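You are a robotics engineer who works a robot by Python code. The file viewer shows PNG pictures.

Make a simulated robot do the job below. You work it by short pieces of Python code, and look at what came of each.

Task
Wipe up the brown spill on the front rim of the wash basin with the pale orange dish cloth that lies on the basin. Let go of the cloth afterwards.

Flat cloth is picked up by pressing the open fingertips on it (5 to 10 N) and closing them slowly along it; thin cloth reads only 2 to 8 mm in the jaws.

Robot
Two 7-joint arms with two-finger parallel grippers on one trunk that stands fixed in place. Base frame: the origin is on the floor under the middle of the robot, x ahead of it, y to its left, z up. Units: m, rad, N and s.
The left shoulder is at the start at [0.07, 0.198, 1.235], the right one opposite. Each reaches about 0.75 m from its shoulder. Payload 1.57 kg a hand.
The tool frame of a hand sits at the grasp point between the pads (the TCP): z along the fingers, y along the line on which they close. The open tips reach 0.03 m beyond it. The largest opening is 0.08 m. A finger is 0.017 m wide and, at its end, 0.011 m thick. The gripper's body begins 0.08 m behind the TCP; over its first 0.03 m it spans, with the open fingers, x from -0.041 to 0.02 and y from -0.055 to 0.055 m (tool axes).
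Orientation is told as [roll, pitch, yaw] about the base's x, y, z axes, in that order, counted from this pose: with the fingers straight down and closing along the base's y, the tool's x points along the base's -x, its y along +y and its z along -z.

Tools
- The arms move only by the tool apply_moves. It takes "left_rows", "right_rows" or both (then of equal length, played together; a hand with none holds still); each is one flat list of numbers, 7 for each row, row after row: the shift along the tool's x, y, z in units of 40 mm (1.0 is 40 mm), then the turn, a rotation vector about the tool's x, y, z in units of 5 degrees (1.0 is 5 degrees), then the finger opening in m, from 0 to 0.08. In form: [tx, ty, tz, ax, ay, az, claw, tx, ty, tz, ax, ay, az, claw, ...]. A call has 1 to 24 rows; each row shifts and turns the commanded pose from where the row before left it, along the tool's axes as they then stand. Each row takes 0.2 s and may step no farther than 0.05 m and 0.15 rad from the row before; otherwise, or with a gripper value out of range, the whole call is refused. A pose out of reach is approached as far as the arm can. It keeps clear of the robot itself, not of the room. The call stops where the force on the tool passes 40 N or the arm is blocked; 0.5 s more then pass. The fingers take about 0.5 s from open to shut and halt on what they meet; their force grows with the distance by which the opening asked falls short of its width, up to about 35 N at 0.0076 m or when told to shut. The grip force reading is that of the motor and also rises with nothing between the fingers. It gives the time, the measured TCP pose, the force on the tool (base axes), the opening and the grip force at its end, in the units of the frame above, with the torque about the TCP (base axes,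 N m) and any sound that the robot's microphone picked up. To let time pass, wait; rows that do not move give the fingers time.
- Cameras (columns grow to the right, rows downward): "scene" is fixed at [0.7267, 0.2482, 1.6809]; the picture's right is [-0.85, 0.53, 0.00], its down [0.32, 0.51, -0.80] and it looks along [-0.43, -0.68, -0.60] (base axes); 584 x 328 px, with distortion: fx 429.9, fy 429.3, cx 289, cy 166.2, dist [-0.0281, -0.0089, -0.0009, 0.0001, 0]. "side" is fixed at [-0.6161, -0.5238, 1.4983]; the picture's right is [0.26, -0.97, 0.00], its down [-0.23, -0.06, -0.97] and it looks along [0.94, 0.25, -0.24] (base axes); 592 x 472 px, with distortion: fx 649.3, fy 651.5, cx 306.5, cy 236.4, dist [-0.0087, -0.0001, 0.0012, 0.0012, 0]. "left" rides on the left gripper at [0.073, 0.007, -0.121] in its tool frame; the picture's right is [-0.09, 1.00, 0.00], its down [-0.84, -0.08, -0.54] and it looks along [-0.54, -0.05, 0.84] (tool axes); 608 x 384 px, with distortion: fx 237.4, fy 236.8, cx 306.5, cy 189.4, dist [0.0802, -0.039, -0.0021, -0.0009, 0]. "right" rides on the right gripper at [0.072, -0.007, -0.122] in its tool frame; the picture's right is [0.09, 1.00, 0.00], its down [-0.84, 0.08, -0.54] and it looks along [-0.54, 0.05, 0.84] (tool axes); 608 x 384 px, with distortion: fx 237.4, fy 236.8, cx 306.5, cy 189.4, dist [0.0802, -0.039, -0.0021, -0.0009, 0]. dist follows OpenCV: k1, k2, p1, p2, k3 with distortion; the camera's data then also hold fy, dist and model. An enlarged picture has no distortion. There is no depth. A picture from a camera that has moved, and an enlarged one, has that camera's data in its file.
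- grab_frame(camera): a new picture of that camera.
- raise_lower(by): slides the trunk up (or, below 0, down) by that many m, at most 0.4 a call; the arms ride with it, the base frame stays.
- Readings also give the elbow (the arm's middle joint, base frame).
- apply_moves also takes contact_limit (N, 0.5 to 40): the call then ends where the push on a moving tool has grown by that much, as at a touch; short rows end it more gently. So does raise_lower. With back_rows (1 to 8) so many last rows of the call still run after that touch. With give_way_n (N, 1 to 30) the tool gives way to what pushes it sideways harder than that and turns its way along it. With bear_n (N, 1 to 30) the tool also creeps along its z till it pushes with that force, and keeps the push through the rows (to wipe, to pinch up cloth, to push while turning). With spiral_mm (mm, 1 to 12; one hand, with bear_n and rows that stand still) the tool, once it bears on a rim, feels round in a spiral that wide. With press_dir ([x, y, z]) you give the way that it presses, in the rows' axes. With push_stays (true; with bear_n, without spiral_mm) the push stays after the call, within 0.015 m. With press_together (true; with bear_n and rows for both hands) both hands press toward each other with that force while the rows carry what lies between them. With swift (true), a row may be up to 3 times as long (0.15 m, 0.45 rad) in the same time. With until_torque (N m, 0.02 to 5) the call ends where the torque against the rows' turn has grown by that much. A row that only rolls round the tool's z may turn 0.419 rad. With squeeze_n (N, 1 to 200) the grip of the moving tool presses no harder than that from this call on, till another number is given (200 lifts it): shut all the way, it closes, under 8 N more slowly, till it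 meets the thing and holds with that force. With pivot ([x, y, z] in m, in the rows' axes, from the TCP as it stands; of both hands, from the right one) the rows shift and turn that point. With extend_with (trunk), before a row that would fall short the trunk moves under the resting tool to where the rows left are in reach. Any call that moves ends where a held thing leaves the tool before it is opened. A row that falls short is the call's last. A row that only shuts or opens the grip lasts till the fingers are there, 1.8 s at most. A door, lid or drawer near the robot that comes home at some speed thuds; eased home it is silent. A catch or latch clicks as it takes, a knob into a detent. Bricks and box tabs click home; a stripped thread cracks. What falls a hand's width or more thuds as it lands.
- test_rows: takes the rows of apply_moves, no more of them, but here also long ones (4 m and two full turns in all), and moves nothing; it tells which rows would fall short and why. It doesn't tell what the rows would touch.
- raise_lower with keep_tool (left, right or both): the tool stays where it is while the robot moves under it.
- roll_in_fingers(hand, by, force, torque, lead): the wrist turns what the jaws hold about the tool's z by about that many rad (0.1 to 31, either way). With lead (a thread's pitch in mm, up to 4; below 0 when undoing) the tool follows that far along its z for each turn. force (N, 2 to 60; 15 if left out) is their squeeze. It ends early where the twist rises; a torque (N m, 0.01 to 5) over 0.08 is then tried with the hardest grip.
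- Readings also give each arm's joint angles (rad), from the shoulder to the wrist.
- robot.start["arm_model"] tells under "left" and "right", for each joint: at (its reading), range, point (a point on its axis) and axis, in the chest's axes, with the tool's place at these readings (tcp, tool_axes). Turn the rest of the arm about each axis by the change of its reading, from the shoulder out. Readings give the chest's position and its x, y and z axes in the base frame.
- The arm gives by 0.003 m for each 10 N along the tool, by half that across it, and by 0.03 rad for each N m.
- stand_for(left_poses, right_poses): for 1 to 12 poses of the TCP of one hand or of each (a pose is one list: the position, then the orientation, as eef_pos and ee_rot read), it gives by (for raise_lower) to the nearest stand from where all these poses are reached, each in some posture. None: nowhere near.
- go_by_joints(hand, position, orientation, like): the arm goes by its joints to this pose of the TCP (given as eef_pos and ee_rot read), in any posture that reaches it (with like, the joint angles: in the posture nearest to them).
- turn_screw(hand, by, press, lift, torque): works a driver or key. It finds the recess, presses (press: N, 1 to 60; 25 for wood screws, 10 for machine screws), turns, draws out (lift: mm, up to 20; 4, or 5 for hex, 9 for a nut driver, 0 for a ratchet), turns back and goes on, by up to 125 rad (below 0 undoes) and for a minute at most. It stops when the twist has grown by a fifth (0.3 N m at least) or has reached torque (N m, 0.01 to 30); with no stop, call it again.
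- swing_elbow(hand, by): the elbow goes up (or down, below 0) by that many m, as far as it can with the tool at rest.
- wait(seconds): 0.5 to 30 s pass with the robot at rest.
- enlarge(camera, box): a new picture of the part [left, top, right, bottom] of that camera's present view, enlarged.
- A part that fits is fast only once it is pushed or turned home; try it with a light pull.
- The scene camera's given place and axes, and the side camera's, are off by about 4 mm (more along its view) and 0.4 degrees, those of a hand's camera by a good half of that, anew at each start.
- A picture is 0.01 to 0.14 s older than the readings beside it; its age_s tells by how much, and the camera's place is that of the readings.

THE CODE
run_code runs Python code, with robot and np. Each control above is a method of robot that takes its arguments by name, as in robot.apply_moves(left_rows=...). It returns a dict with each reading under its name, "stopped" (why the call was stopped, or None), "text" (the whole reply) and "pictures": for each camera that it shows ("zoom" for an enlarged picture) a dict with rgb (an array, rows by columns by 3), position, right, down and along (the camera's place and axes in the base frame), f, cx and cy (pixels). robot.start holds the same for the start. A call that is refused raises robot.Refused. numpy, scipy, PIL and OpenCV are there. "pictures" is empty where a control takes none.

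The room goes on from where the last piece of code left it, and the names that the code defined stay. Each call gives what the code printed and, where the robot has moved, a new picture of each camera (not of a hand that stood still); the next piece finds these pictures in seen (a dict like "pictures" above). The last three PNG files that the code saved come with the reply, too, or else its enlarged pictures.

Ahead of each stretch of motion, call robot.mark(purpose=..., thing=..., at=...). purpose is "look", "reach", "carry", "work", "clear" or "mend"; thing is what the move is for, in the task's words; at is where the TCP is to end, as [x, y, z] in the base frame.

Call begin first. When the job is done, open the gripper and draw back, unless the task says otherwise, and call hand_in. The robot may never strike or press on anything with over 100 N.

Request:
begin()

```text
The code runs in /workdir/runs/start0.
t: 0.0
left_eef_pos: [0.3845, -0.0471, 1.3531]
left_ee_rot: [0.001, -0.001, 0.002]
left_wrist_force: [0.8, 0.2, 0.3]
left_torque: [-0.01, 0.01, -0.04]
left_finger_gap: 0.0798
left_grasp_force: 0.2
left_joint angles: [2.412, -0.026, -1.499, 0.998, 2.314, -2.012, 1.234]
left_elbow: [0.2329, 0.162, 1.4203]
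right_eef_pos: [0.2979, -0.4347, 1.2809]
right_ee_rot: [0.001, -0.002, -0.002]
right_wrist_force: [-0.3, 0.1, 0.3]
right_torque: [-0.01, 0.0, -0.03]
right_finger_gap: 0.08
right_grasp_force: 0.0
right_joint angles: [0.469, 2.079, 0.079, 1.78, 2.194, -1.997, 0.243]
right_elbow: [0.0396, -0.4152, 1.3556]
trunk travel left (down, up): [-0.808, 0.132]
chest position: [-0.0057, -0.0015, 1.236]
chest axes: [[1.0, 0.0, 0.0044], [0.0, 1.0, 0.0012], [-0.0044, -0.0012, 1.0]]
at 0 s; pictures: scene, right, left, side
```

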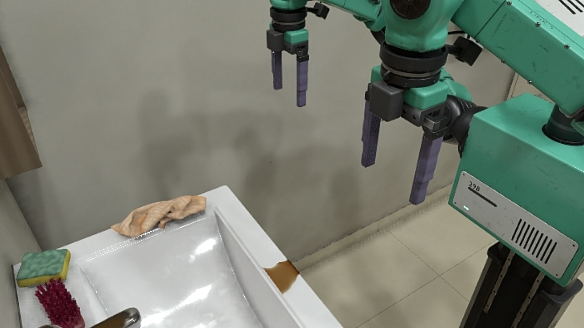

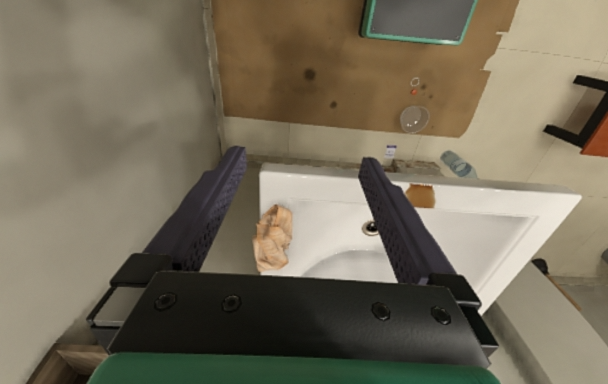

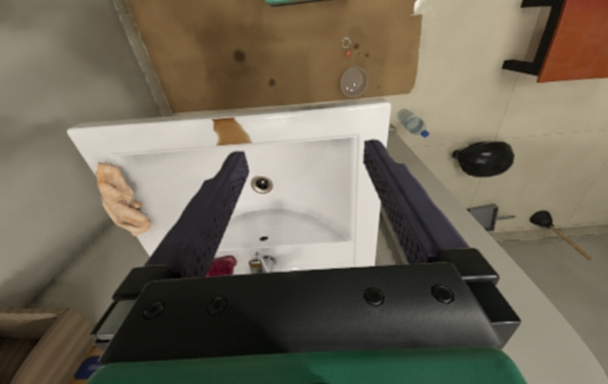

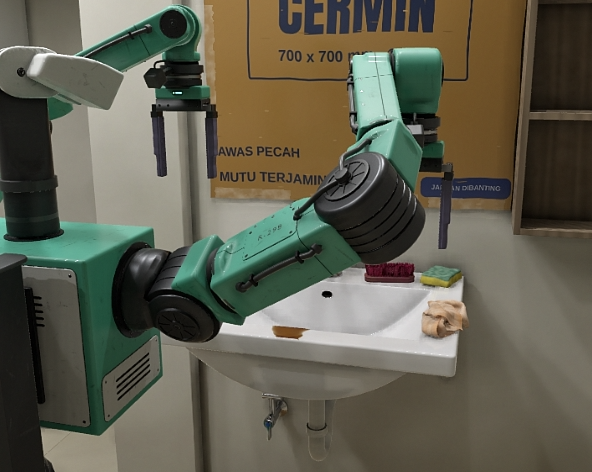

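```python
print(robot.start.keys())
for k,v in robot.start['pictures'].items():
    print(k,{a:b for a,b in v.items() if a!='rgb'})
print(robot.start['arm_model'])
z1=robot.enlarge(camera='scene',box=[95,170,245,260])
z2=robot.enlarge(camera='scene',box=[225,235,345,315])
z3=robot.enlarge(camera='side',box=[390,265,490,365])
print(z1['text'])
print({a:b for a,b in z1['pictures']['zoom'].items() if a!='rgb'}, z1['pictures']['zoom']['rgb'].shape)
```

```text
dict_keys(['stopped', 'text', 't', 'left_eef_pos', 'left_ee_rot', 'left_wrist_force', 'left_torque', 'left_finger_gap', 'left_grasp_force', 'left_joint angles', 'left_elbow', 'right_eef_pos', 'right_ee_rot', 'right_wrist_force', 'right_torque', 'right_finger_gap', 'right_grasp_force', 'right_joint angles', 'right_elbow', 'trunk travel left (down, up)', 'chest position', 'chest axes', 'pictures', 'arm_model'])
scene {'position': array([0.7267, 0.2482, 1.6809]), 'right': array([-0.847 ,  0.5316,  0.    ]), 'down': array([ 0.3188,  0.508 , -0.8002]), 'along': array([-0.4253, -0.6778, -0.5998]), 'f': 429.9, 'cx': 289.0, 'cy': 166.2, 'fy': 429.3, 'dist': array([-0.0281, -0.0089, -0.0009,  0.0001,  0.    ]), 'model': 'radial', 'age_s': 0.097}
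right {'position': array([ 0.225 , -0.4394,  1.4022]), 'right': array([-0.0922,  0.9957,  0.0016]), 'down': array([0.8354, 0.0765, 0.5443]), 'along': array([ 0.5419,  0.0516, -0.8389]), 'f': 237.4, 'cx': 306.5, 'cy': 189.4, 'fy': 236.8, 'dist': array([ 0.0802, -0.039 , -0.0021, -0.0009,  0.    ]), 'model': 'radial', 'age_s': 0.073}
left {'position': array([ 0.312 , -0.0421,  1.4758]), 'right': array([ 9.02e-02,  9.96e-01, -6.00e-04]), 'down': array([ 0.8358, -0.0753,  0.5439]), 'along': array([ 0.5417, -0.0496, -0.8391]), 'f': 237.4, 'cx': 306.5, 'cy': 189.4, 'fy': 236.8, 'dist': array([ 0.0802, -0.039 , -0.0021, -0.0009,  0.    ]), 'model': 'radial', 'age_s': 0.075}
side {'position': array([-0.6161, -0.5238,  1.4983]), 'right': array([ 0.259 , -0.9659,  0.    ]), 'down': array([-0.2338, -0.0627, -0.9703]), 'along': array([ 0.9371,  0.2513, -0.2421]), 'f': 649.3, 'cx': 306.5, 'cy': 236.4, 'fy': 651.5, 'dist': array([-0.0087, -0.0001,  0.0012,  0.0012,  0.    ]), 'model': 'radial', 'age_s': 0.081}
{'left': {'at': [2.41135, -0.0267, -1.49837, 0.99763, 2.315, -2.01236, 1.2343], 'range': [[-1.15192, 2.96706], [-0.40143, 2.56563], [-2.56563, 2.56563], [0.03491, 2.51327], [-2.86234, 2.86234], [-2.00713, 2.00713], [-3.00197, 3.00197]], 'point': [[0.0754, 0.135, -0.0011], [0.0754, 0.1998, -0.0011], [0.1256, 0.1979, 0.0545], [0.2408, 0.1657, 0.185], [0.2853, 0.1024, 0.2409], [0.3982, -0.0436, 0.3234], [0.3979, -0.0438, 0.2684]], 'axis': [[0.0, -1.0, 0.0012], [-0.7421, 0.0008, 0.6703], [-0.6701, 0.0258, -0.7418], [0.7388, -0.0731, -0.6699], [-0.3034, 0.8516, -0.4275], [-0.9431, -0.3324, 0.0072], [0.0068, 0.0025, 1.0]], 'slides': [False, False, False, False, False, False, False], 'tcp': [0.3968, -0.0442, 0.1134], 'tool_axes': [[-1.0, -0.0022, 0.0068], [-0.0022, 1.0, -0.0025], [-0.0068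, -0.0025, -1.0]]}, 'right': {'at': [0.47002, 2.07939, 0.07767, 1.78058, 2.1937, -1.99666, 0.24225], 'range': [[-1.15192, 2.96706], [-0.40143, 2.56563], [-2.56563, 2.56563], [0.03491, 2.51327], [-2.86234, 2.86234], [-2.00713, 2.00713], [-3.00197, 3.00197]], 'point': [[0.0754, -0.132, -0.0007], [0.0754, -0.1969, -0.0007], [0.059, -0.2623, 0.032], [0.0447, -0.4139, 0.1224], [0.1247, -0.4174, 0.1743], [0.3105, -0.4306, 0.253], [0.3101, -0.4306, 0.198]], 'axis': [[0.0, -1.0, 0.0012], [-0.8936, -0.0005, -0.4489], [-0.2186, -0.8729, 0.4362], [-0.4603, 0.4864, 0.7427], [0.8871, 0.2194, 0.4061], [0.2404, -0.9707, -0.0008], [-0.0076, -0.0011, -1.0]], 'slides': [False, False, False, False, False, False, False], 'tcp': [0.3089, -0.4308, 0.043], 'tool_axes': [[-1.0, -0.0006, 0.0076], [-0.0006, 1.0, -0.0011], [-0.0076, -0.0011, -1.0]]}}
3.60 times; it has an f, cx and cy of its own
{'position': array([0.7267, 0.2482, 1.6809]), 'right': array([-0.847 ,  0.5316,  0.    ]), 'down': array([ 0.3188,  0.508 , -0.8002]), 'along': array([-0.4253, -0.6778, -0.5998]), 'f': 1546.9, 'cx': 723.0, 'cy': -13.9, 'age_s': 0.097} (327, 584, 3)
at 0 s; pictures: 002_zoom.png, 003_zoom.png, 004_zoom.png
```

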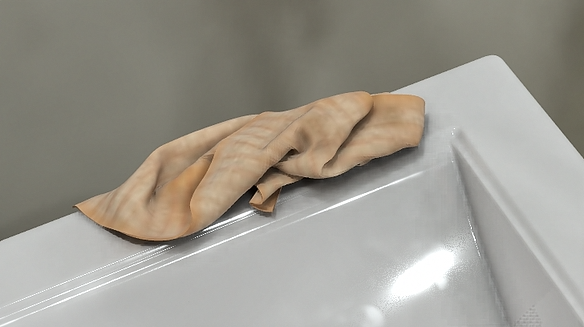

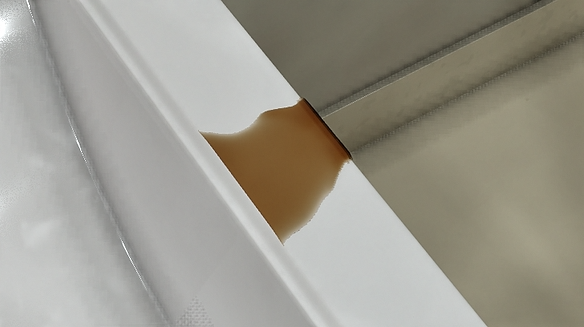

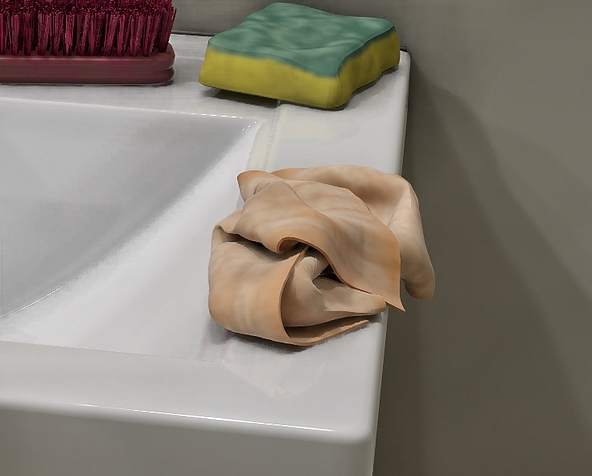

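```python
z4=robot.enlarge(camera='side',box=[240,295,340,375])
z5=robot.enlarge(camera='right',box=[225,155,345,285])
z6=robot.enlarge(camera='left',box=[55,105,275,250])
for z in (z4,z5,z6): print({a:b for a,b in z['pictures']['zoom'].items() if a!='rgb'}, z['pictures']['zoom']['rgb'].shape)
```

```text
{'position': array([-0.6161, -0.5238,  1.4983]), 'right': array([ 0.259 , -0.9659,  0.    ]), 'down': array([-0.2338, -0.0627, -0.9703]), 'along': array([ 0.9371,  0.2513, -0.2421]), 'f': 3843.4, 'cx': 393.9, 'cy': -343.6, 'age_s': 0.081} (476, 592, 3)
{'position': array([ 0.225 , -0.4394,  1.4022]), 'right': array([-0.0922,  0.9957,  0.0016]), 'down': array([0.8354, 0.0765, 0.5443]), 'along': array([ 0.5419,  0.0516, -0.8389]), 'f': 705.6, 'cx': 366.8, 'cy': 102.1, 'age_s': 0.073} (384, 608, 3)
{'position': array([ 0.312 , -0.0421,  1.4758]), 'right': array([ 9.02e-02,  9.96e-01, -6.00e-04]), 'down': array([ 0.8358, -0.0753,  0.5439]), 'along': array([ 0.5417, -0.0496, -0.8391]), 'f': 633.4, 'cx': 667.0, 'cy': 222.6, 'age_s': 0.075} (384, 608, 3)
at 0 s; pictures: 005_zoom.png, 006_zoom.png, 007_zoom.png
```

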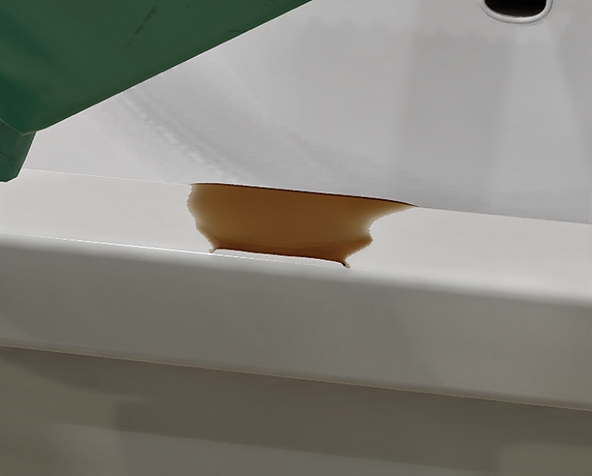

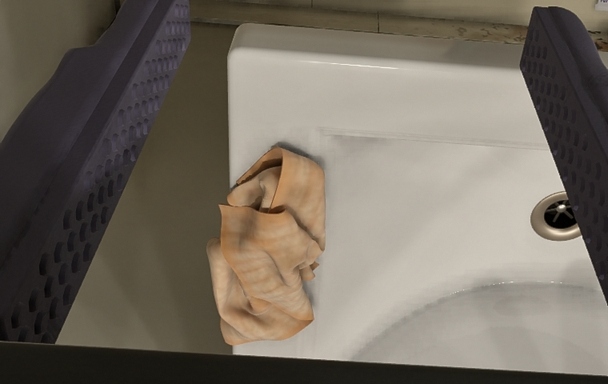

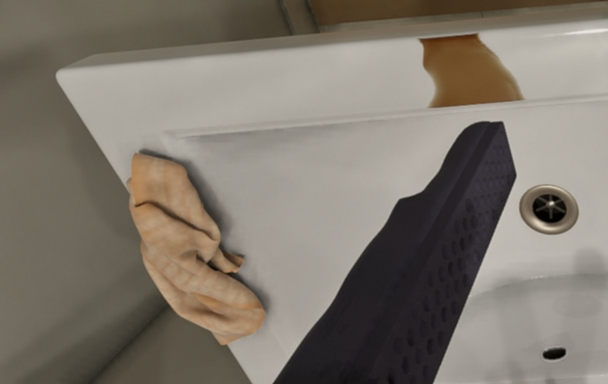

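```python
import cv2
def ray(p,u,v):
    if 'dist' in p:
        K=np.array([[p['f'],0,p['cx']],[0,p['fy'],p['cy']],[0,0,1]])
        x,y=cv2.undistortPoints(np.array([[[u,v]]],float),K,np.array(p['dist']))[0,0]
    else:
        x,y=(u-p['cx'])/p['f'],(v-p['cy'])/p['f']
    d=p['right']*x+p['down']*y+p['along']
    return np.array(p['position']),d/np.linalg.norm(d)
def tri(*obs):
    A=np.zeros((3,3));b=np.zeros(3);R=[ray(*o) for o in obs]
    for o,d in R:
        M=np.eye(3)-np.outer(d,d);A+=M;b+=M@o
    X=np.linalg.solve(A,b)
    return X.round(4),[round(float(np.linalg.norm(np.cross(X-o,d))),4) for o,d in R]
def onz(p,u,v,z):
    o,d=ray(p,u,v);return (o+d*(z-o[2])/d[2]).round(4)
def proj(p,X):
    d=np.array(X)-p['position'];x,y,z=d@p['right'],d@p['down'],d@p['along']
    if 'dist' in p:
        K=np.array([[p['f'],0,p['cx']],[0,p['fy'],p['cy']],[0,0,1]])
        return cv2.projectPoints(np.array([[x,y,z]]),np.zeros(3),np.zeros(3),K,np.array(p['dist']))[0][0,0]
    return np.array([p['cx']+p['f']*x/z,p['cy']+p['f']*y/z])
Z=[None]+[z['pictures']['zoom'] for z in (z1,z2,z3,z4,z5,z6)]
print('spill in -y',tri((Z[2],199,131),(Z[4],418,206),(Z[6],428,107)))
print('spill in +y',tri((Z[2],283,244),(Z[4],191,184),(Z[6],524,99)))
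print('spill out -y',tri((Z[2],303,98),(Z[4],346,265),(Z[6],418,39)))
print('spill out +y',tri((Z[2],352,159),(Z[4],212,252),(Z[6],478,34)))
print('corner',tri((Z[1],495,57),(Z[3],368,435),(Z[5],231,55),(Z[6],59,73)))
print('cloth far tip',tri((Z[1],76,206),(Z[5],226,343),(Z[6],226,345)))
print('cloth tag',tri((Z[1],272,212),(Z[5],313,278),(Z[6],237,272)))
print('inner corner',tri((Z[1],455,132),(Z[5],322,133),(Z[6],168,134)))
print('cloth corner',tri((Z[3],404,310),(Z[5],220,206)))
print('cloth top fold',tri((Z[3],292,240),(Z[5],281,208),(Z[1],368,95)))
print('cloth near',tri((Z[3],282,315),(Z[5],282,148),(Z[1],423,98),(Z[6],134,153)))
P0=robot.start['pictures']
```

```text
spill in -y (array([ 0.4816, -0.2367,  1.0347]), [0.0016, 0.0017, 0.0025])
spill in +y (array([ 0.4811, -0.1625,  1.0348]), [0.0017, 0.0014, 0.0021])
spill out -y (array([ 0.4303, -0.2277,  1.0353]), [0.0011, 0.0012, 0.0015])
spill out +y (array([ 0.4304, -0.185 ,  1.035 ]), [0.001, 0.0011, 0.0013])
corner (array([ 0.4348, -0.5005,  1.0319]), [0.0009, 0.0035, 0.0029, 0.0051])
cloth far tip (array([ 0.7039, -0.5068,  1.0296]), [0.0008, 0.0024, 0.0027])
cloth tag (array([ 0.6102, -0.4396,  1.0395]), [0.0065, 0.0044, 0.0025])
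inner corner (array([ 0.4871, -0.4434,  1.0327]), [0.0016, 0.0022, 0.0036])
cloth corner (array([ 0.5569, -0.5104,  1.0345]), [0.0011, 0.0011])
cloth top fold (array([ 0.5301, -0.467 ,  1.0667]), [0.0031, 0.0038, 0.0015])
cloth near (array([ 0.4949, -0.467 ,  1.0477]), [0.0047, 0.0016, 0.0029, 0.0053])
at 0 s; pictures: none, as the robot has not moved
```

```python
from PIL import Image, ImageDraw
def projN(p,X):
    d=X-p['position'];c=np.stack([d@p['right'],d@p['down'],d@p['along']],-1)
    if 'dist' in p:
        K=np.array([[p['f'],0,p['cx']],[0,p['fy'],p['cy']],[0,0,1]])
        return cv2.projectPoints(c.reshape(-1,3),np.zeros(3),np.zeros(3),K,np.array(p['dist']))[0].reshape(X.shape[:-1]+(2,))
    return np.stack([p['cx']+p['f']*c[...,0]/c[...,2],p['cy']+p['f']*c[...,1]/c[...,2]],-1)
def topview(p,z,x0,x1,y0,y1,s=2000,step=0.02):
    # picture up=+x, left=+y
    xs=x1-np.arange(int((x1-x0)*s))/s; ys=y1-np.arange(int((y1-y0)*s))/s
    X=np.stack(np.broadcast_arrays(xs[:,None],ys[None,:],z),-1).astype(float)
    uv=projN(p,X).astype(np.float32)
    im=Image.fromarray(cv2.remap(np.ascontiguousarray(p['rgb']),uv[...,0],uv[...,1],cv2.INTER_LINEAR))
    d=ImageDraw.Draw(im,'RGBA')
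    for x in np.arange(np.ceil(x0/step)*step,x1,step):
        d.line([0,(x1-x)*s,im.width,(x1-x)*s],fill=(0,0,255,50));d.text((0,(x1-x)*s),'%.2f'%x,fill=(0,0,255))
    for y in np.arange(np.ceil(y0/step)*step,y1,step):
        d.line([(y1-y)*s,0,(y1-y)*s,im.height],fill=(0,0,255,50));d.text(((y1-y)*s,0),'%.2f'%y,fill=(0,0,255))
    return im
def hcat(ims):
    o=Image.new('RGB',(sum(i.width for i in ims),max(i.height for i in ims)));x=0
    for i in ims:o.paste(i,(x,0));x+=i.width
    return o
z7=robot.enlarge(camera='right',box=[225,200,320,278])['pictures']['zoom']
z8=robot.enlarge(camera='scene',box=[108,185,212,245])['pictures']['zoom']
z9=robot.enlarge(camera='left',box=[85,158,165,240])['pictures']['zoom']
hcat([topview(p,1.05,0.42,0.74,-0.55,-0.39) for p in (z7,z8,z9)]).save('top.png')
hcat([Image.fromarray(p['rgb']).resize((p['rgb'].shape[1]*2,p['rgb'].shape[0]*2)) for p in (z7,)]).save('a.png')
hcat([Image.fromarray(p['rgb']).resize((p['rgb'].shape[1]*2,p['rgb'].shape[0]*2)) for p in (z8,)]).save('b.png')
```

```text
at 0 s; pictures: top.png, a.png, b.png
```

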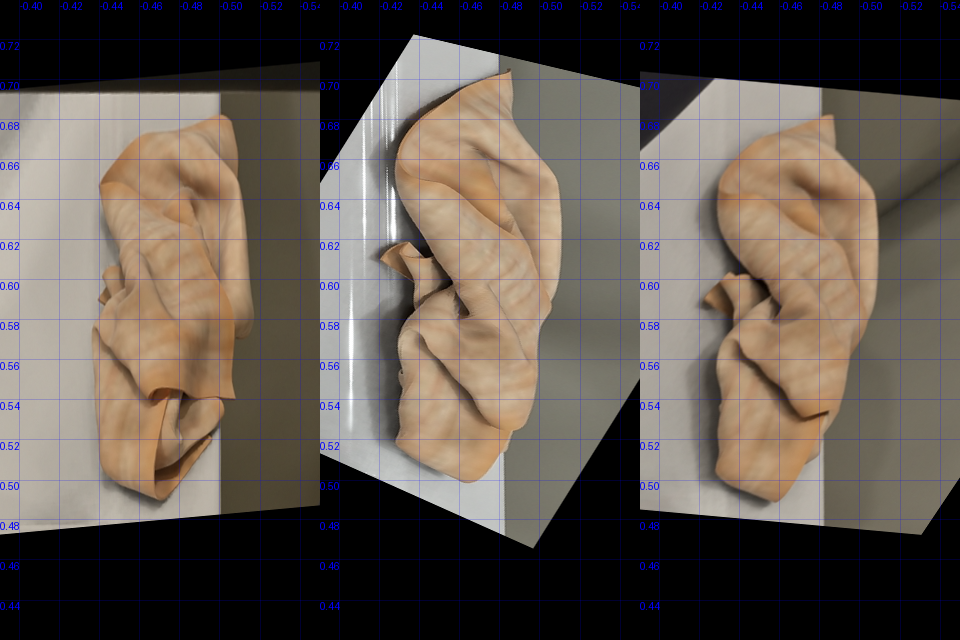

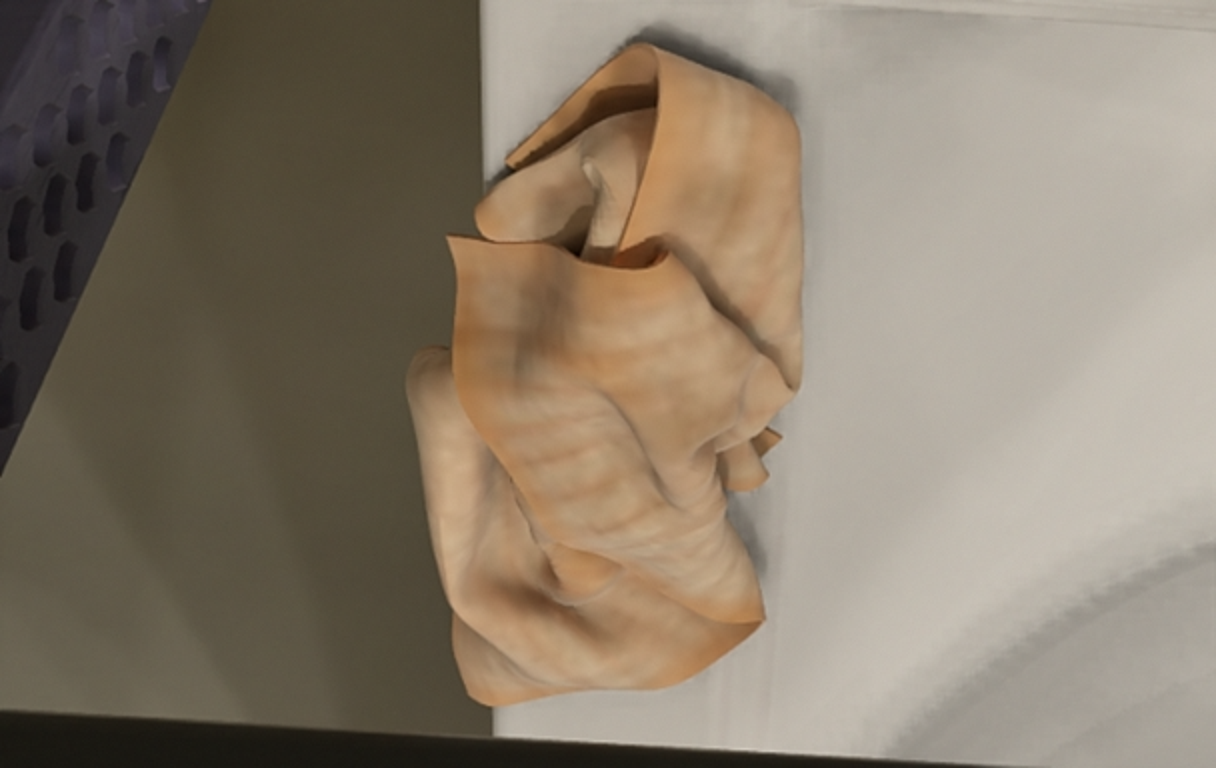

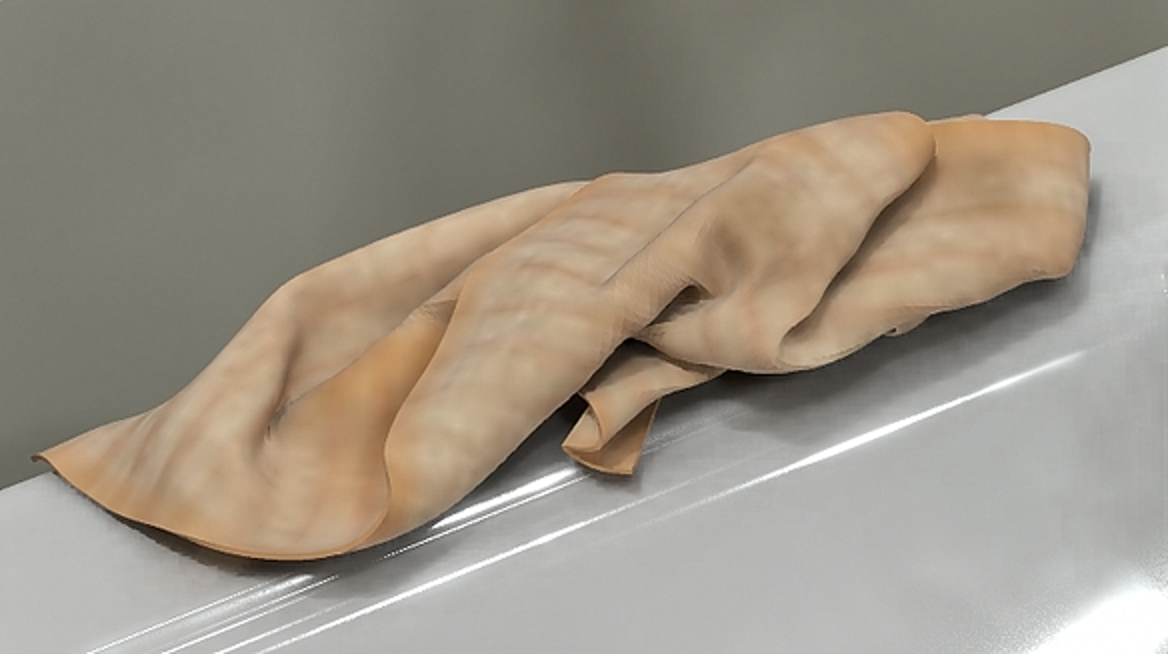

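```python
from scipy.spatial.transform import Rotation as Rot, Slerp
R0=np.diag([-1.,1,-1])
def RM(e): return Rot.from_euler('xyz',e).as_matrix()@R0
def rows_from(p0,e0,poses):
    p=np.array(p0,float);R=RM(e0);out=[]
    for q,Rq,g in poses:
        out+=list(R.T@(np.array(q)-p)/0.04)+list(Rot.from_matrix(R.T@Rq).as_rotvec()/np.radians(5))+[g]
        p=np.array(q,float);R=Rq
    return [float(x) for x in out]
def path(p0,e0,p1,e1,n,g,ctrl=None,ease=True):
    sl=Slerp([0,1],Rot.from_matrix([RM(e0),RM(e1)]));out=[]
    pts=[np.array(p0,float)]+[np.array(c,float) for c in (ctrl or [])]+[np.array(p1,float)]
    for i in range(1,n+1):
        t=i/n;s=(0.5*t+0.5*(3*t*t-2*t**3)) if ease else t
        q=pts
        while len(q)>1:q=[a*(1-s)+b*s for a,b in zip(q[:-1],q[1:])]
        out.append((q[0],sl(s).as_matrix(),g))
    return out
def show(r):
    print({k:r[k] for k in ('stopped','t','right_eef_pos','right_ee_rot','right_wrist_force','right_torque','right_finger_gap','right_grasp_force','right_elbow','right_joint angles','chest position') if k in r})
print('right wall foot',onz(P0['right'],222,150,0),onz(P0['right'],205,20,0))
S=robot.start
for pit in (-0.26,-0.35,-0.44,-0.52):
    e=[0,pit,0];tip=np.array([0.58,-0.477,1.042]);tcp=tip-RM(e)[:,2]*0.03
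    r=robot.test_rows(right_rows=rows_from(S['right_eef_pos'],S['right_ee_rot'],path(S['right_eef_pos'],S['right_ee_rot'],tcp,e,14,0.08,ctrl=[[0.5,-0.477,1.25]])))
    print(pit,tcp,r['text'])
    print(robot.stand_for(right_poses=[list(tcp)+e])['text'])
```

```text
right wall foot [ 0.8852 -0.9087  0.    ] [ 0.2316 -0.9133  0.    ]
-0.26 [ 0.57228758 -0.477       1.0709917 ] every row is in reach
by: None
-0.35 [ 0.56971307 -0.477       1.07018118] every row is in reach
by: 0.0
-0.44 [ 0.56722182 -0.477       1.06914255] every row is in reach
by: 0.0
-0.52 [ 0.5650936  -0.477       1.06803458] every row is in reach
by: 0.0
at 0 s; pictures: scene, side
```

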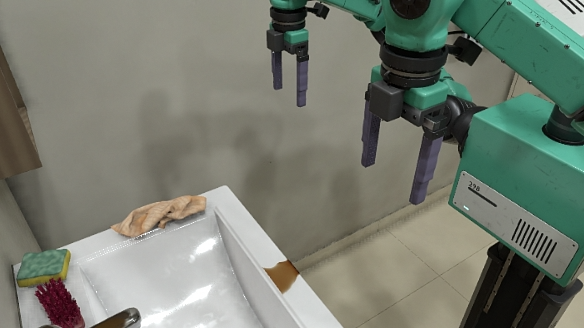

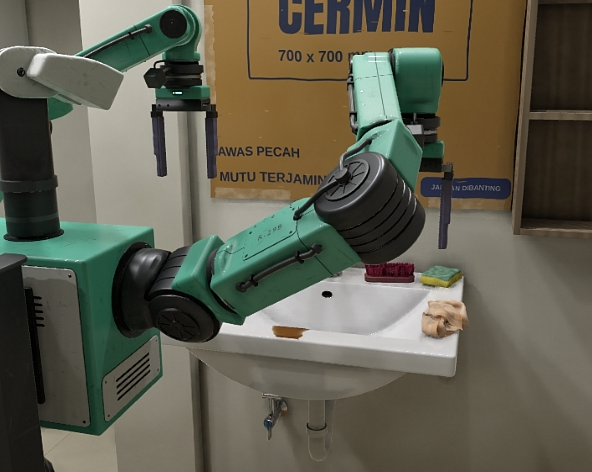

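```python
eG=[0,-0.35,0];G=np.array([0.5697,-0.477,1.070])
for e in ([0,-0.35,0],[0,0,0],[0.25,0,0],[0.25,-0.2,0],[0,0,1.57],[0,-0.35,1.57]):
    poses=[(G,RM(eG),0.08),(G+[-0.02,0,0.09],RM(eG),0.02),([0.455,-0.30,1.15],RM(e),0.02)]+[([0.455,y,1.072],RM(e),0.02) for y in (-0.30,-0.25,-0.2,-0.17,-0.14,-0.12,-0.10,-0.08)]+[([0.455,-0.12,1.15],RM(e),0.02)]
    r=robot.test_rows(right_rows=rows_from(S['right_eef_pos'],S['right_ee_rot'],poses))
    print(e,r['text'])
```

```text
[0, -0.35, 0] right hand would fall short: row 12 (row 12: the arm would meet the other arm; short by 0.08 m and 0.0 rad; the last pose is in reach with the trunk moved by 0.1 m; with extend_with the robot looks for a place from which the rows are in reach)
[0, 0, 0] right hand would fall short: row 9, 10, 11, 12 (row 9: the arm would meet the other arm; short by 0.008 m and 0.0 rad; another posture of the arm reaches the last pose; with extend_with the robot looks for a place from which the rows are in reach)
[0.25, 0, 0] right hand would fall short: row 12 (row 12: the arm would meet the other arm; short by 0.087 m and 0.0 rad; another posture of the arm reaches the last pose; with extend_with the robot looks for a place from which the rows are in reach)
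[0.25, -0.2, 0] right hand would fall short: row 12 (row 12: the arm would meet the other arm; short by 0.059 m and 0.0 rad; another posture of the arm reaches the last pose; with extend_with the robot looks for a place from which the rows are in reach)
[0, 0, 1.57] right hand would fall short: row 9, 10, 11, 12 (row 9: the arm would meet the other arm; short by 0.01 m and 0.0 rad; another posture of the arm reaches the last pose; with extend_with the robot looks for a place from which the rows are in reach)
[0, -0.35, 1.57] every row is in reach
at 0 s; pictures: scene, side
```

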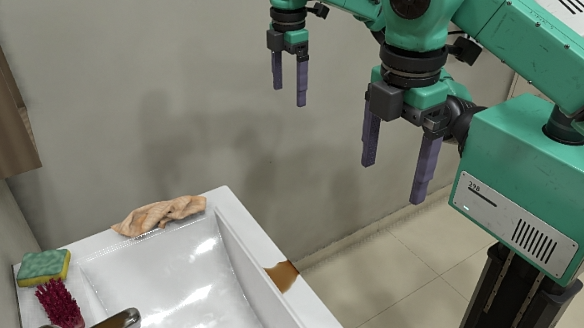

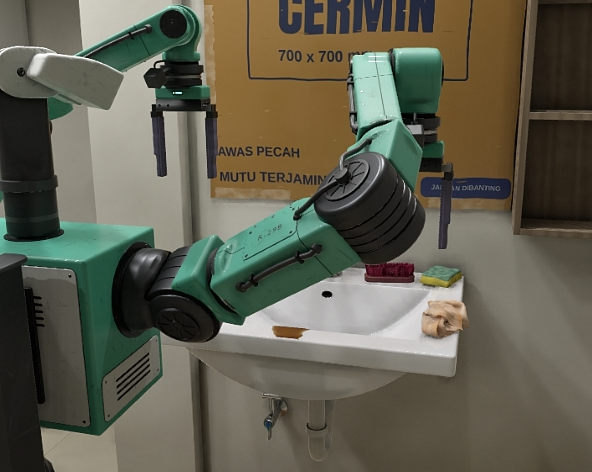

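```python
zt=RM(eG)[:,2]
pre=G-0.065*zt
robot.mark(purpose='reach',thing='pale orange dish cloth',at=[float(x) for x in G])
r=robot.apply_moves(right_rows=rows_from(S['right_eef_pos'],S['right_ee_rot'],path(S['right_eef_pos'],S['right_ee_rot'],pre,eG,12,0.08,ctrl=[pre-0.11*zt])))
show(r);cmd=(pre,eG)
za=robot.enlarge(camera='right',box=[160,90,460,280])['pictures']['zoom']
zb=robot.enlarge(camera='scene',box=[85,135,245,255])['pictures']['zoom']
zc=robot.enlarge(camera='side',box=[385,250,505,365])['pictures']['zoom']
```

```text
{'stopped': None, 't': 3.6, 'right_eef_pos': [0.5499, -0.4749, 1.13], 'right_ee_rot': [0.001, -0.348, 0.003], 'right_wrist_force': [-0.9, 0.2, 0.1], 'right_torque': [-0.03, 0.01, 0.01], 'right_finger_gap': 0.08, 'right_grasp_force': 0.0, 'right_elbow': [0.1982, -0.3847, 1.3407], 'right_joint angles': [-0.737, 2.246, 0.501, 1.173, 2.162, -1.119, -0.031], 'chest position': [-0.0045, -0.0013, 1.2355]}
at 4 s; pictures: scene, right, side, 028_zoom.png, 029_zoom.png, 030_zoom.png
```

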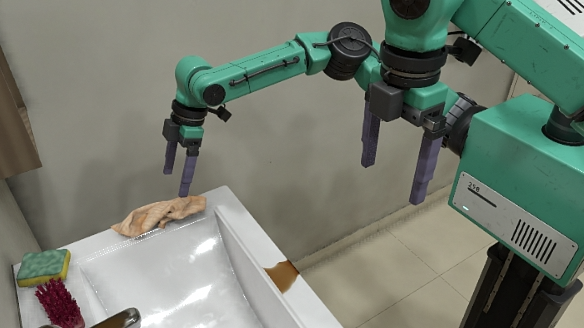

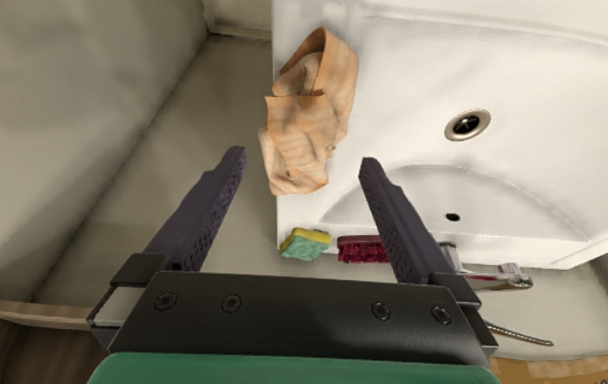

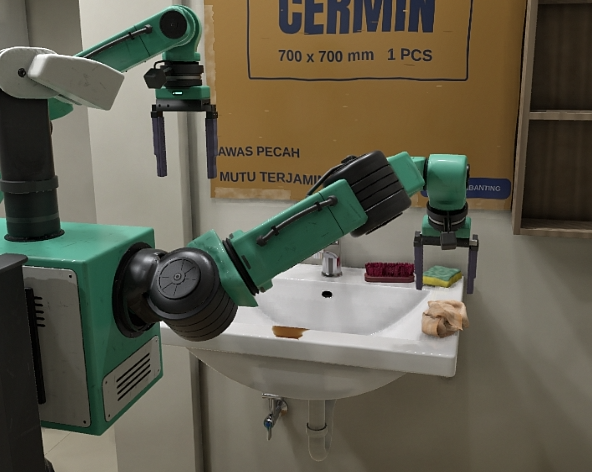

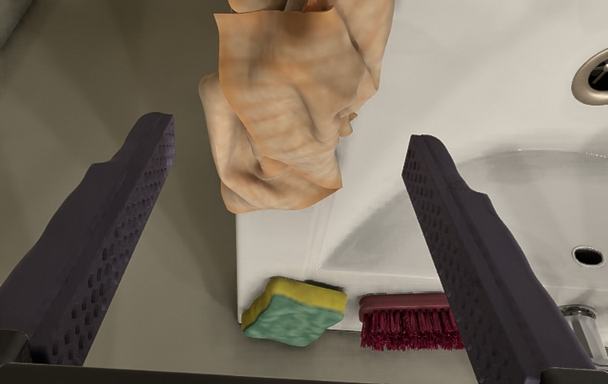

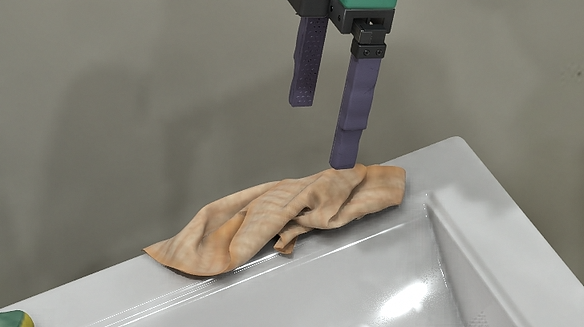

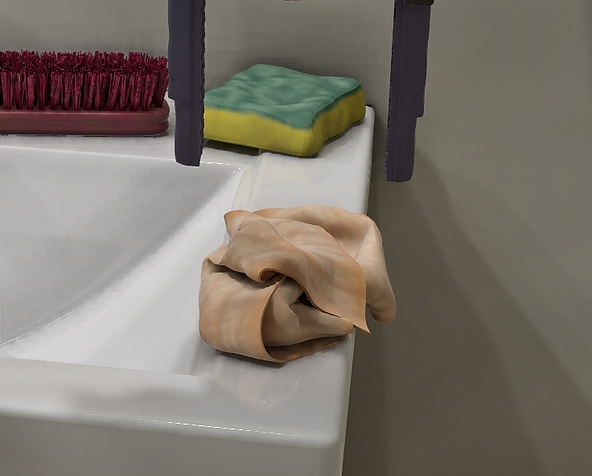

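```python
p=np.array(r['right_eef_pos']);R=RM(r['right_ee_rot'])
for sgn in (1,-1):
    X=p+R@np.array([0,sgn*0.0455,0.03]);print(X,proj(zb,X),proj(zc,X),proj(za,X))
print('tip +y',tri((zb,343,165),(zc,188,163)))
print('tip -y',tri((zb,301,104),(zc,398,179)))
print('cloth corner',tri((zc,370,333),(Z[5],220,206),(za,214,14)),tri((Z[5],220,206),(za,214,14)))
print('far tip',tri((zb,142,249),(za,232,212)))
print('far in corner',tri((zc,224,214),(za,342,187),(z7,382,310)))
print('basin corner',tri((zb,457,138),(zc,336,438)))
print('inner corner',tri((zb,427,194),(zc,198,376)))
print('spill in -y',tri((Z[2],199,131),(Z[4],418,206)))
print('spill in +y',tri((Z[2],283,244),(Z[4],191,184)))
print('spill out -y',tri((Z[2],303,98),(Z[4],346,265)))
print('spill out +y',tri((Z[2],352,159),(Z[4],212,252)))
zd=robot.enlarge(camera='right',box=[170,10,450,200])['pictures']['zoom']
hcat([topview(zd,z,0.46,0.74,-0.55,-0.39) for z in (1.035,1.05)]).save('top.png')
```

```text
[ 0.55997839 -0.42933958  1.10184109] [339.5528914  171.99351343] [191.7296834  172.98741123] [421.36974795 150.58438539]
[ 0.56028243 -0.52033903  1.10175554] [298.41402607 109.28748144] [398.50528975 190.16176096] [158.16029987 128.37661792]
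tip +y (array([ 0.5566, -0.428 ,  1.1078]), [0.0004, 0.0004])
tip -y (array([ 0.5578, -0.5195,  1.1072]), [0.0005, 0.0005])
cloth corner (array([ 0.5588, -0.5108,  1.0329]), [0.0013, 0.0013, 0.0003]) (array([ 0.5624, -0.5111,  1.0278]), [0.0005, 0.0005])
far tip (array([ 0.7042, -0.5057,  1.0324]), [0.0, 0.0])
far in corner (array([ 0.6442, -0.4402,  1.0531]), [0.0014, 0.0022, 0.0009])
basin corner (array([ 0.4368, -0.5009,  1.0331]), [0.002, 0.002])
inner corner (array([ 0.4894, -0.4423,  1.0343]), [0.0011, 0.0011])
spill in -y (array([ 0.4836, -0.2364,  1.0354]), [0.0004, 0.0004])
spill in +y (array([ 0.4831, -0.1613,  1.0353]), [0.0003, 0.0003])
spill out -y (array([ 0.4317, -0.2273,  1.0357]), [0.0005, 0.0005])
spill out +y (array([ 0.4317, -0.1846,  1.0353]), [0.0005, 0.0005])
at 4 s; pictures: top.png
```

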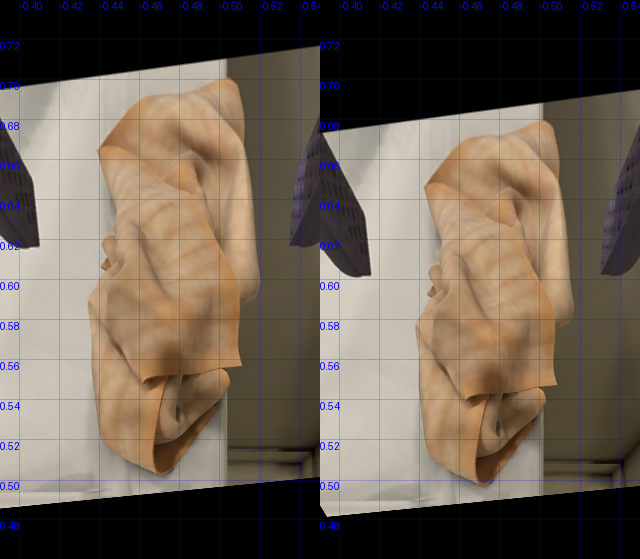

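```python
def go(p1,e1,n,g,ctrl=None,ease=True,**kw):
    global r
    p0,e0=r['right_eef_pos'],r['right_ee_rot']
    r=robot.apply_moves(right_rows=rows_from(p0,e0,path(p0,e0,p1,e1,n,g,ctrl,ease)),**kw)
    show(r);return r
G=np.array([0.570,-0.476,1.066])
go(G,eG,6,0.08,contact_limit=6)
za=robot.enlarge(camera='right',box=[160,50,460,240])['pictures']['zoom']
zb=robot.enlarge(camera='scene',box=[100,165,240,245])['pictures']['zoom']
zc=robot.enlarge(camera='side',box=[395,280,495,360])['pictures']['zoom']
```

```text
{'stopped': None, 't': 6.7, 'right_eef_pos': [0.5711, -0.4739, 1.066], 'right_ee_rot': [0.001, -0.348, 0.003], 'right_wrist_force': [0.3, -1.3, 0.6], 'right_torque': [-0.03, -0.02, -0.02], 'right_finger_gap': 0.08, 'right_grasp_force': 0.1, 'right_elbow': [0.2249, -0.3813, 1.3124], 'right_joint angles': [-0.963, 2.278, 0.565, 1.084, 2.183, -0.99, -0.059], 'chest position': [-0.0045, -0.0013, 1.2355]}
at 7 s; pictures: scene, right, side, 034_zoom.png, 035_zoom.png, 036_zoom.png
```

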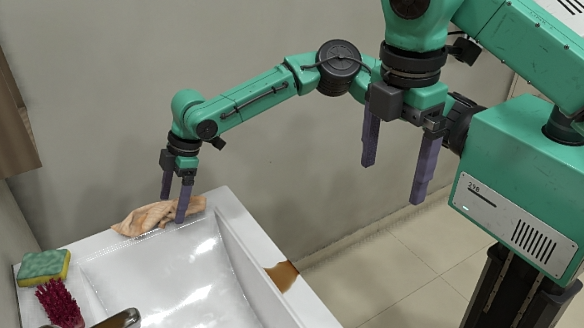

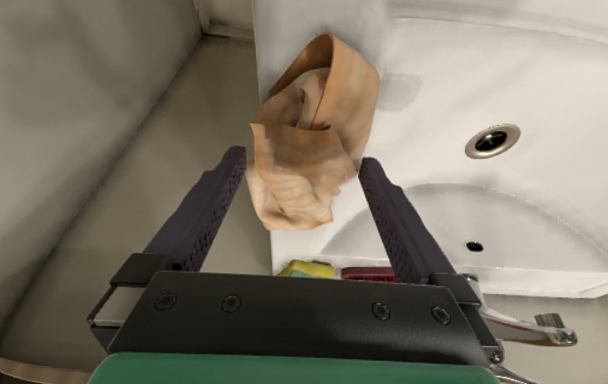

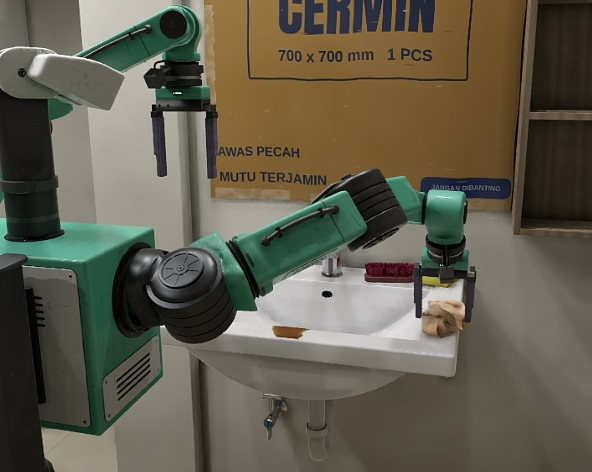

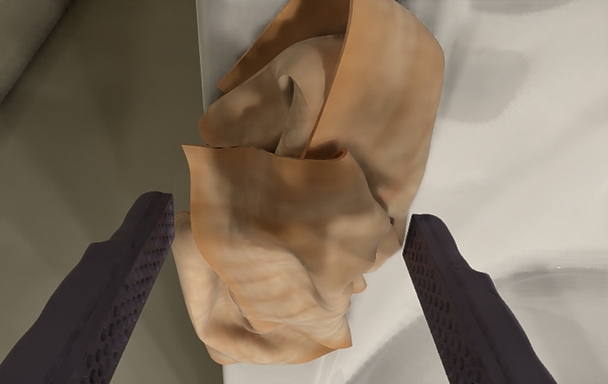

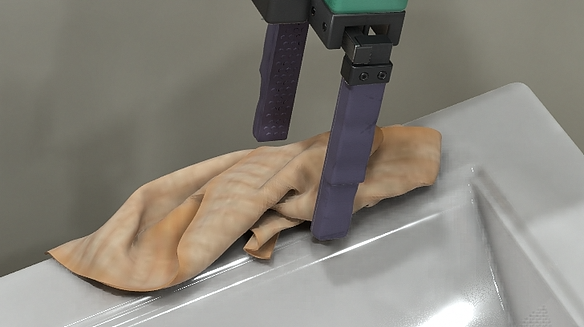

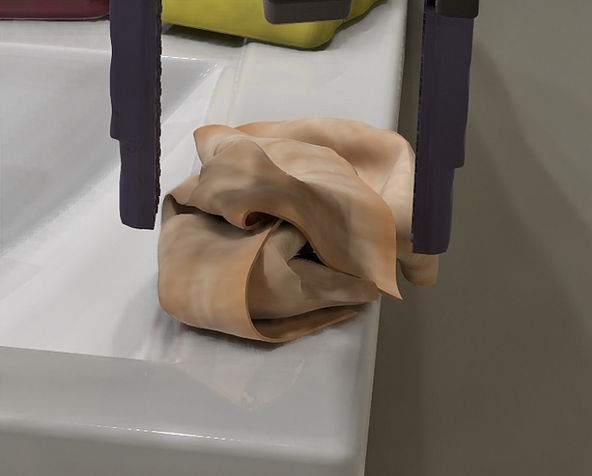

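```python
print('tip +y',tri((zb,329,236),(zc,139,226)))
print('tip -y',tri((zb,270,138),(zc,430,250)))
for z in (1.030,1.035,1.040,1.045): print(z,proj(zc,[0.572,-0.505,z]))
print('cloth bottom edge end',tri((zc,357,313),(za,220,92),(z7,510,167)))
```

```text
tip +y (array([ 0.5775, -0.4272,  1.0428]), [0.0002, 0.0002])
tip -y (array([ 0.5779, -0.5189,  1.0431]), [0.0009, 0.0009])
1.03 [380.46298952 293.08652538]
1.035 [381.35292687 278.4567128 ]
1.04 [382.24461725 263.79808214]
1.045 [383.13806582 249.11054818]
cloth bottom edge end (array([ 0.5124, -0.463 ,  1.07  ]), [0.0428, 0.0295, 0.0688])
at 7 s; pictures: none, as the robot has not moved
```

```python
rows=[]
for g in (0.068,0.056,0.044,0.032,0.02,0.0): rows+=[0,0,0,0,0,0,g]
r=robot.apply_moves(right_rows=rows);show(r);print(r['text'])
za=robot.enlarge(camera='right',box=[160,50,460,240])['pictures']['zoom']
zb=robot.enlarge(camera='scene',box=[100,165,240,245])['pictures']['zoom']
zc=robot.enlarge(camera='side',box=[395,280,495,360])['pictures']['zoom']
```

```text
{'stopped': None, 't': 9.8, 'right_eef_pos': [0.5706, -0.4743, 1.0663], 'right_ee_rot': [0.0, -0.354, 0.002], 'right_wrist_force': [0.7, 0.4, 0.9], 'right_torque': [0.02, -0.02, 0.0], 'right_finger_gap': 0.007, 'right_grasp_force': 23.1, 'right_elbow': [0.2246, -0.3798, 1.3157], 'right_joint angles': [-0.958, 2.271, 0.564, 1.093, 2.18, -0.983, -0.058], 'chest position': [-0.0049, -0.001, 1.2355]}
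t: 9.8
left_eef_pos: [0.3845, -0.0468, 1.3528]
left_ee_rot: [0.001, -0.003, 0.002]
left_wrist_force: [0.6, 1.2, 0.3]
left_mean force: [0.01, 0.0, 0.03]
left_torque: [-0.02, -0.01, 0.01]
left_finger_gap: 0.0798
left_grasp_force: 0.1
left_joint angles: [2.414, -0.026, -1.497, 1.0, 2.316, -2.012, 1.237]
left_elbow: [0.2335, 0.1651, 1.4229]
right_eef_pos: [0.5706, -0.4743, 1.0663]
right_ee_rot: [0.0, -0.354, 0.002]
right_wrist_force: [0.7, 0.4, 0.9]
right_mean force: [-0.08, 0.02, 0.01]
right_torque: [0.02, -0.02, 0.0]
right_finger_gap: 0.007
right_grasp_force: 23.1
right_joint angles: [-0.958, 2.271, 0.564, 1.093, 2.18, -0.983, -0.058]
right_elbow: [0.2246, -0.3798, 1.3157]
right joints allow a turn about the tool's z of: [3.316, -2.967]
trunk travel left (down, up): [-0.808, 0.132]
chest position: [-0.0049, -0.001, 1.2355]
chest axes: [[1.0, 0.0, 0.0038], [0.0, 1.0, 0.001], [-0.0038, -0.001, 1.0]]
at 10 s; pictures: scene, right, side, 039_zoom.png, 040_zoom.png, 041_zoom.png
```

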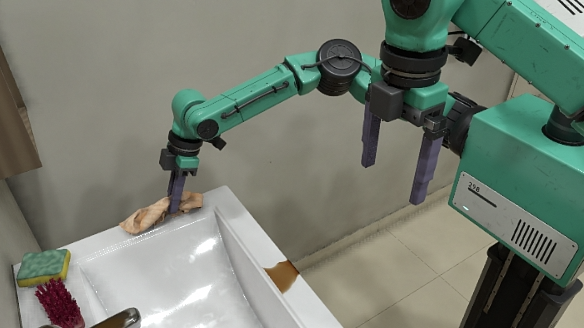

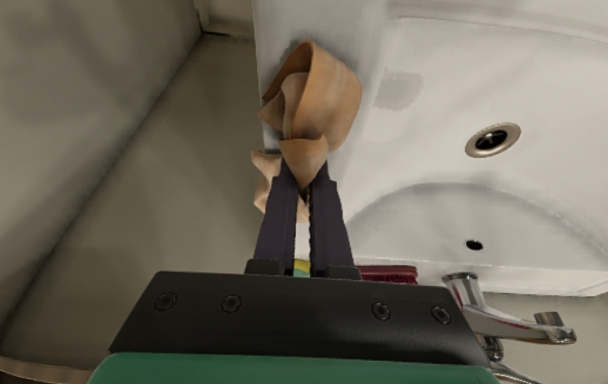

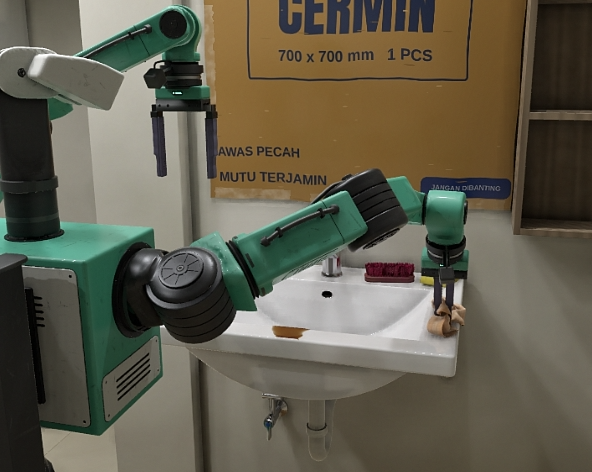

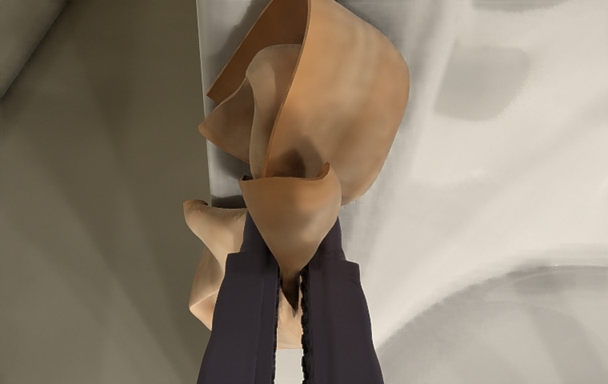

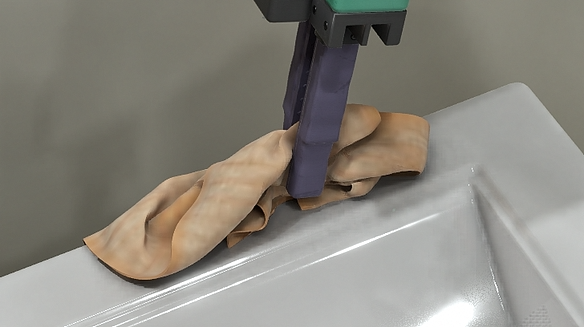

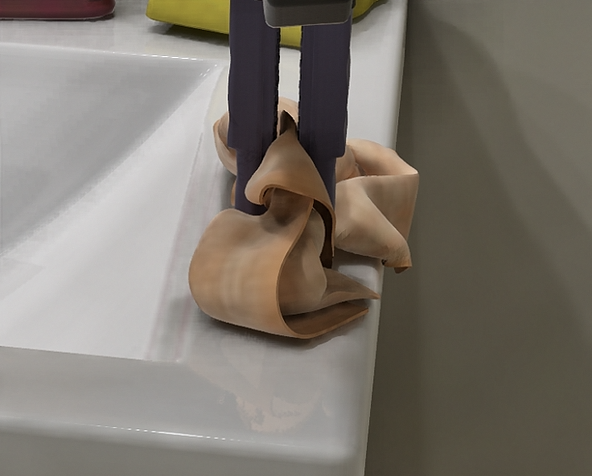

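```python
robot.mark(purpose='carry',thing='pale orange dish cloth',at=[0.45,-0.30,1.07])
go([0.475,-0.33,1.155],eG,10,0.0,ctrl=[[0.555,-0.47,1.17]])
za=robot.enlarge(camera='left',box=[60,70,280,210])['pictures']['zoom']
c=proj(P0['scene'],[0.485,-0.33,1.10]);zb=robot.enlarge(camera='scene',box=[int(c[0]-90),int(c[1]-50),int(c[0]+90),int(c[1]+50)])['pictures']['zoom']
c=proj(P0['side'],[0.485,-0.33,1.10]);zc=robot.enlarge(camera='side',box=[int(c[0]-65),int(c[1]-52),int(c[0]+65),int(c[1]+52)])['pictures']['zoom']
```

```text
{'stopped': None, 't': 12.1, 'right_eef_pos': [0.4757, -0.3311, 1.1552], 'right_ee_rot': [-0.001, -0.349, -0.001], 'right_wrist_force': [-0.1, 0.8, -0.7], 'right_torque': [-0.05, 0.01, 0.0], 'right_finger_gap': 0.007, 'right_grasp_force': 22.8, 'right_elbow': [0.1211, -0.3894, 1.3894], 'right_joint angles': [-0.15, 2.253, 0.218, 1.99, 2.025, -1.031, 0.543], 'chest position': [-0.0047, 0.0005, 1.2357]}
at 13 s; pictures: scene, right, side, 044_zoom.png, 045_zoom.png, 046_zoom.png
```

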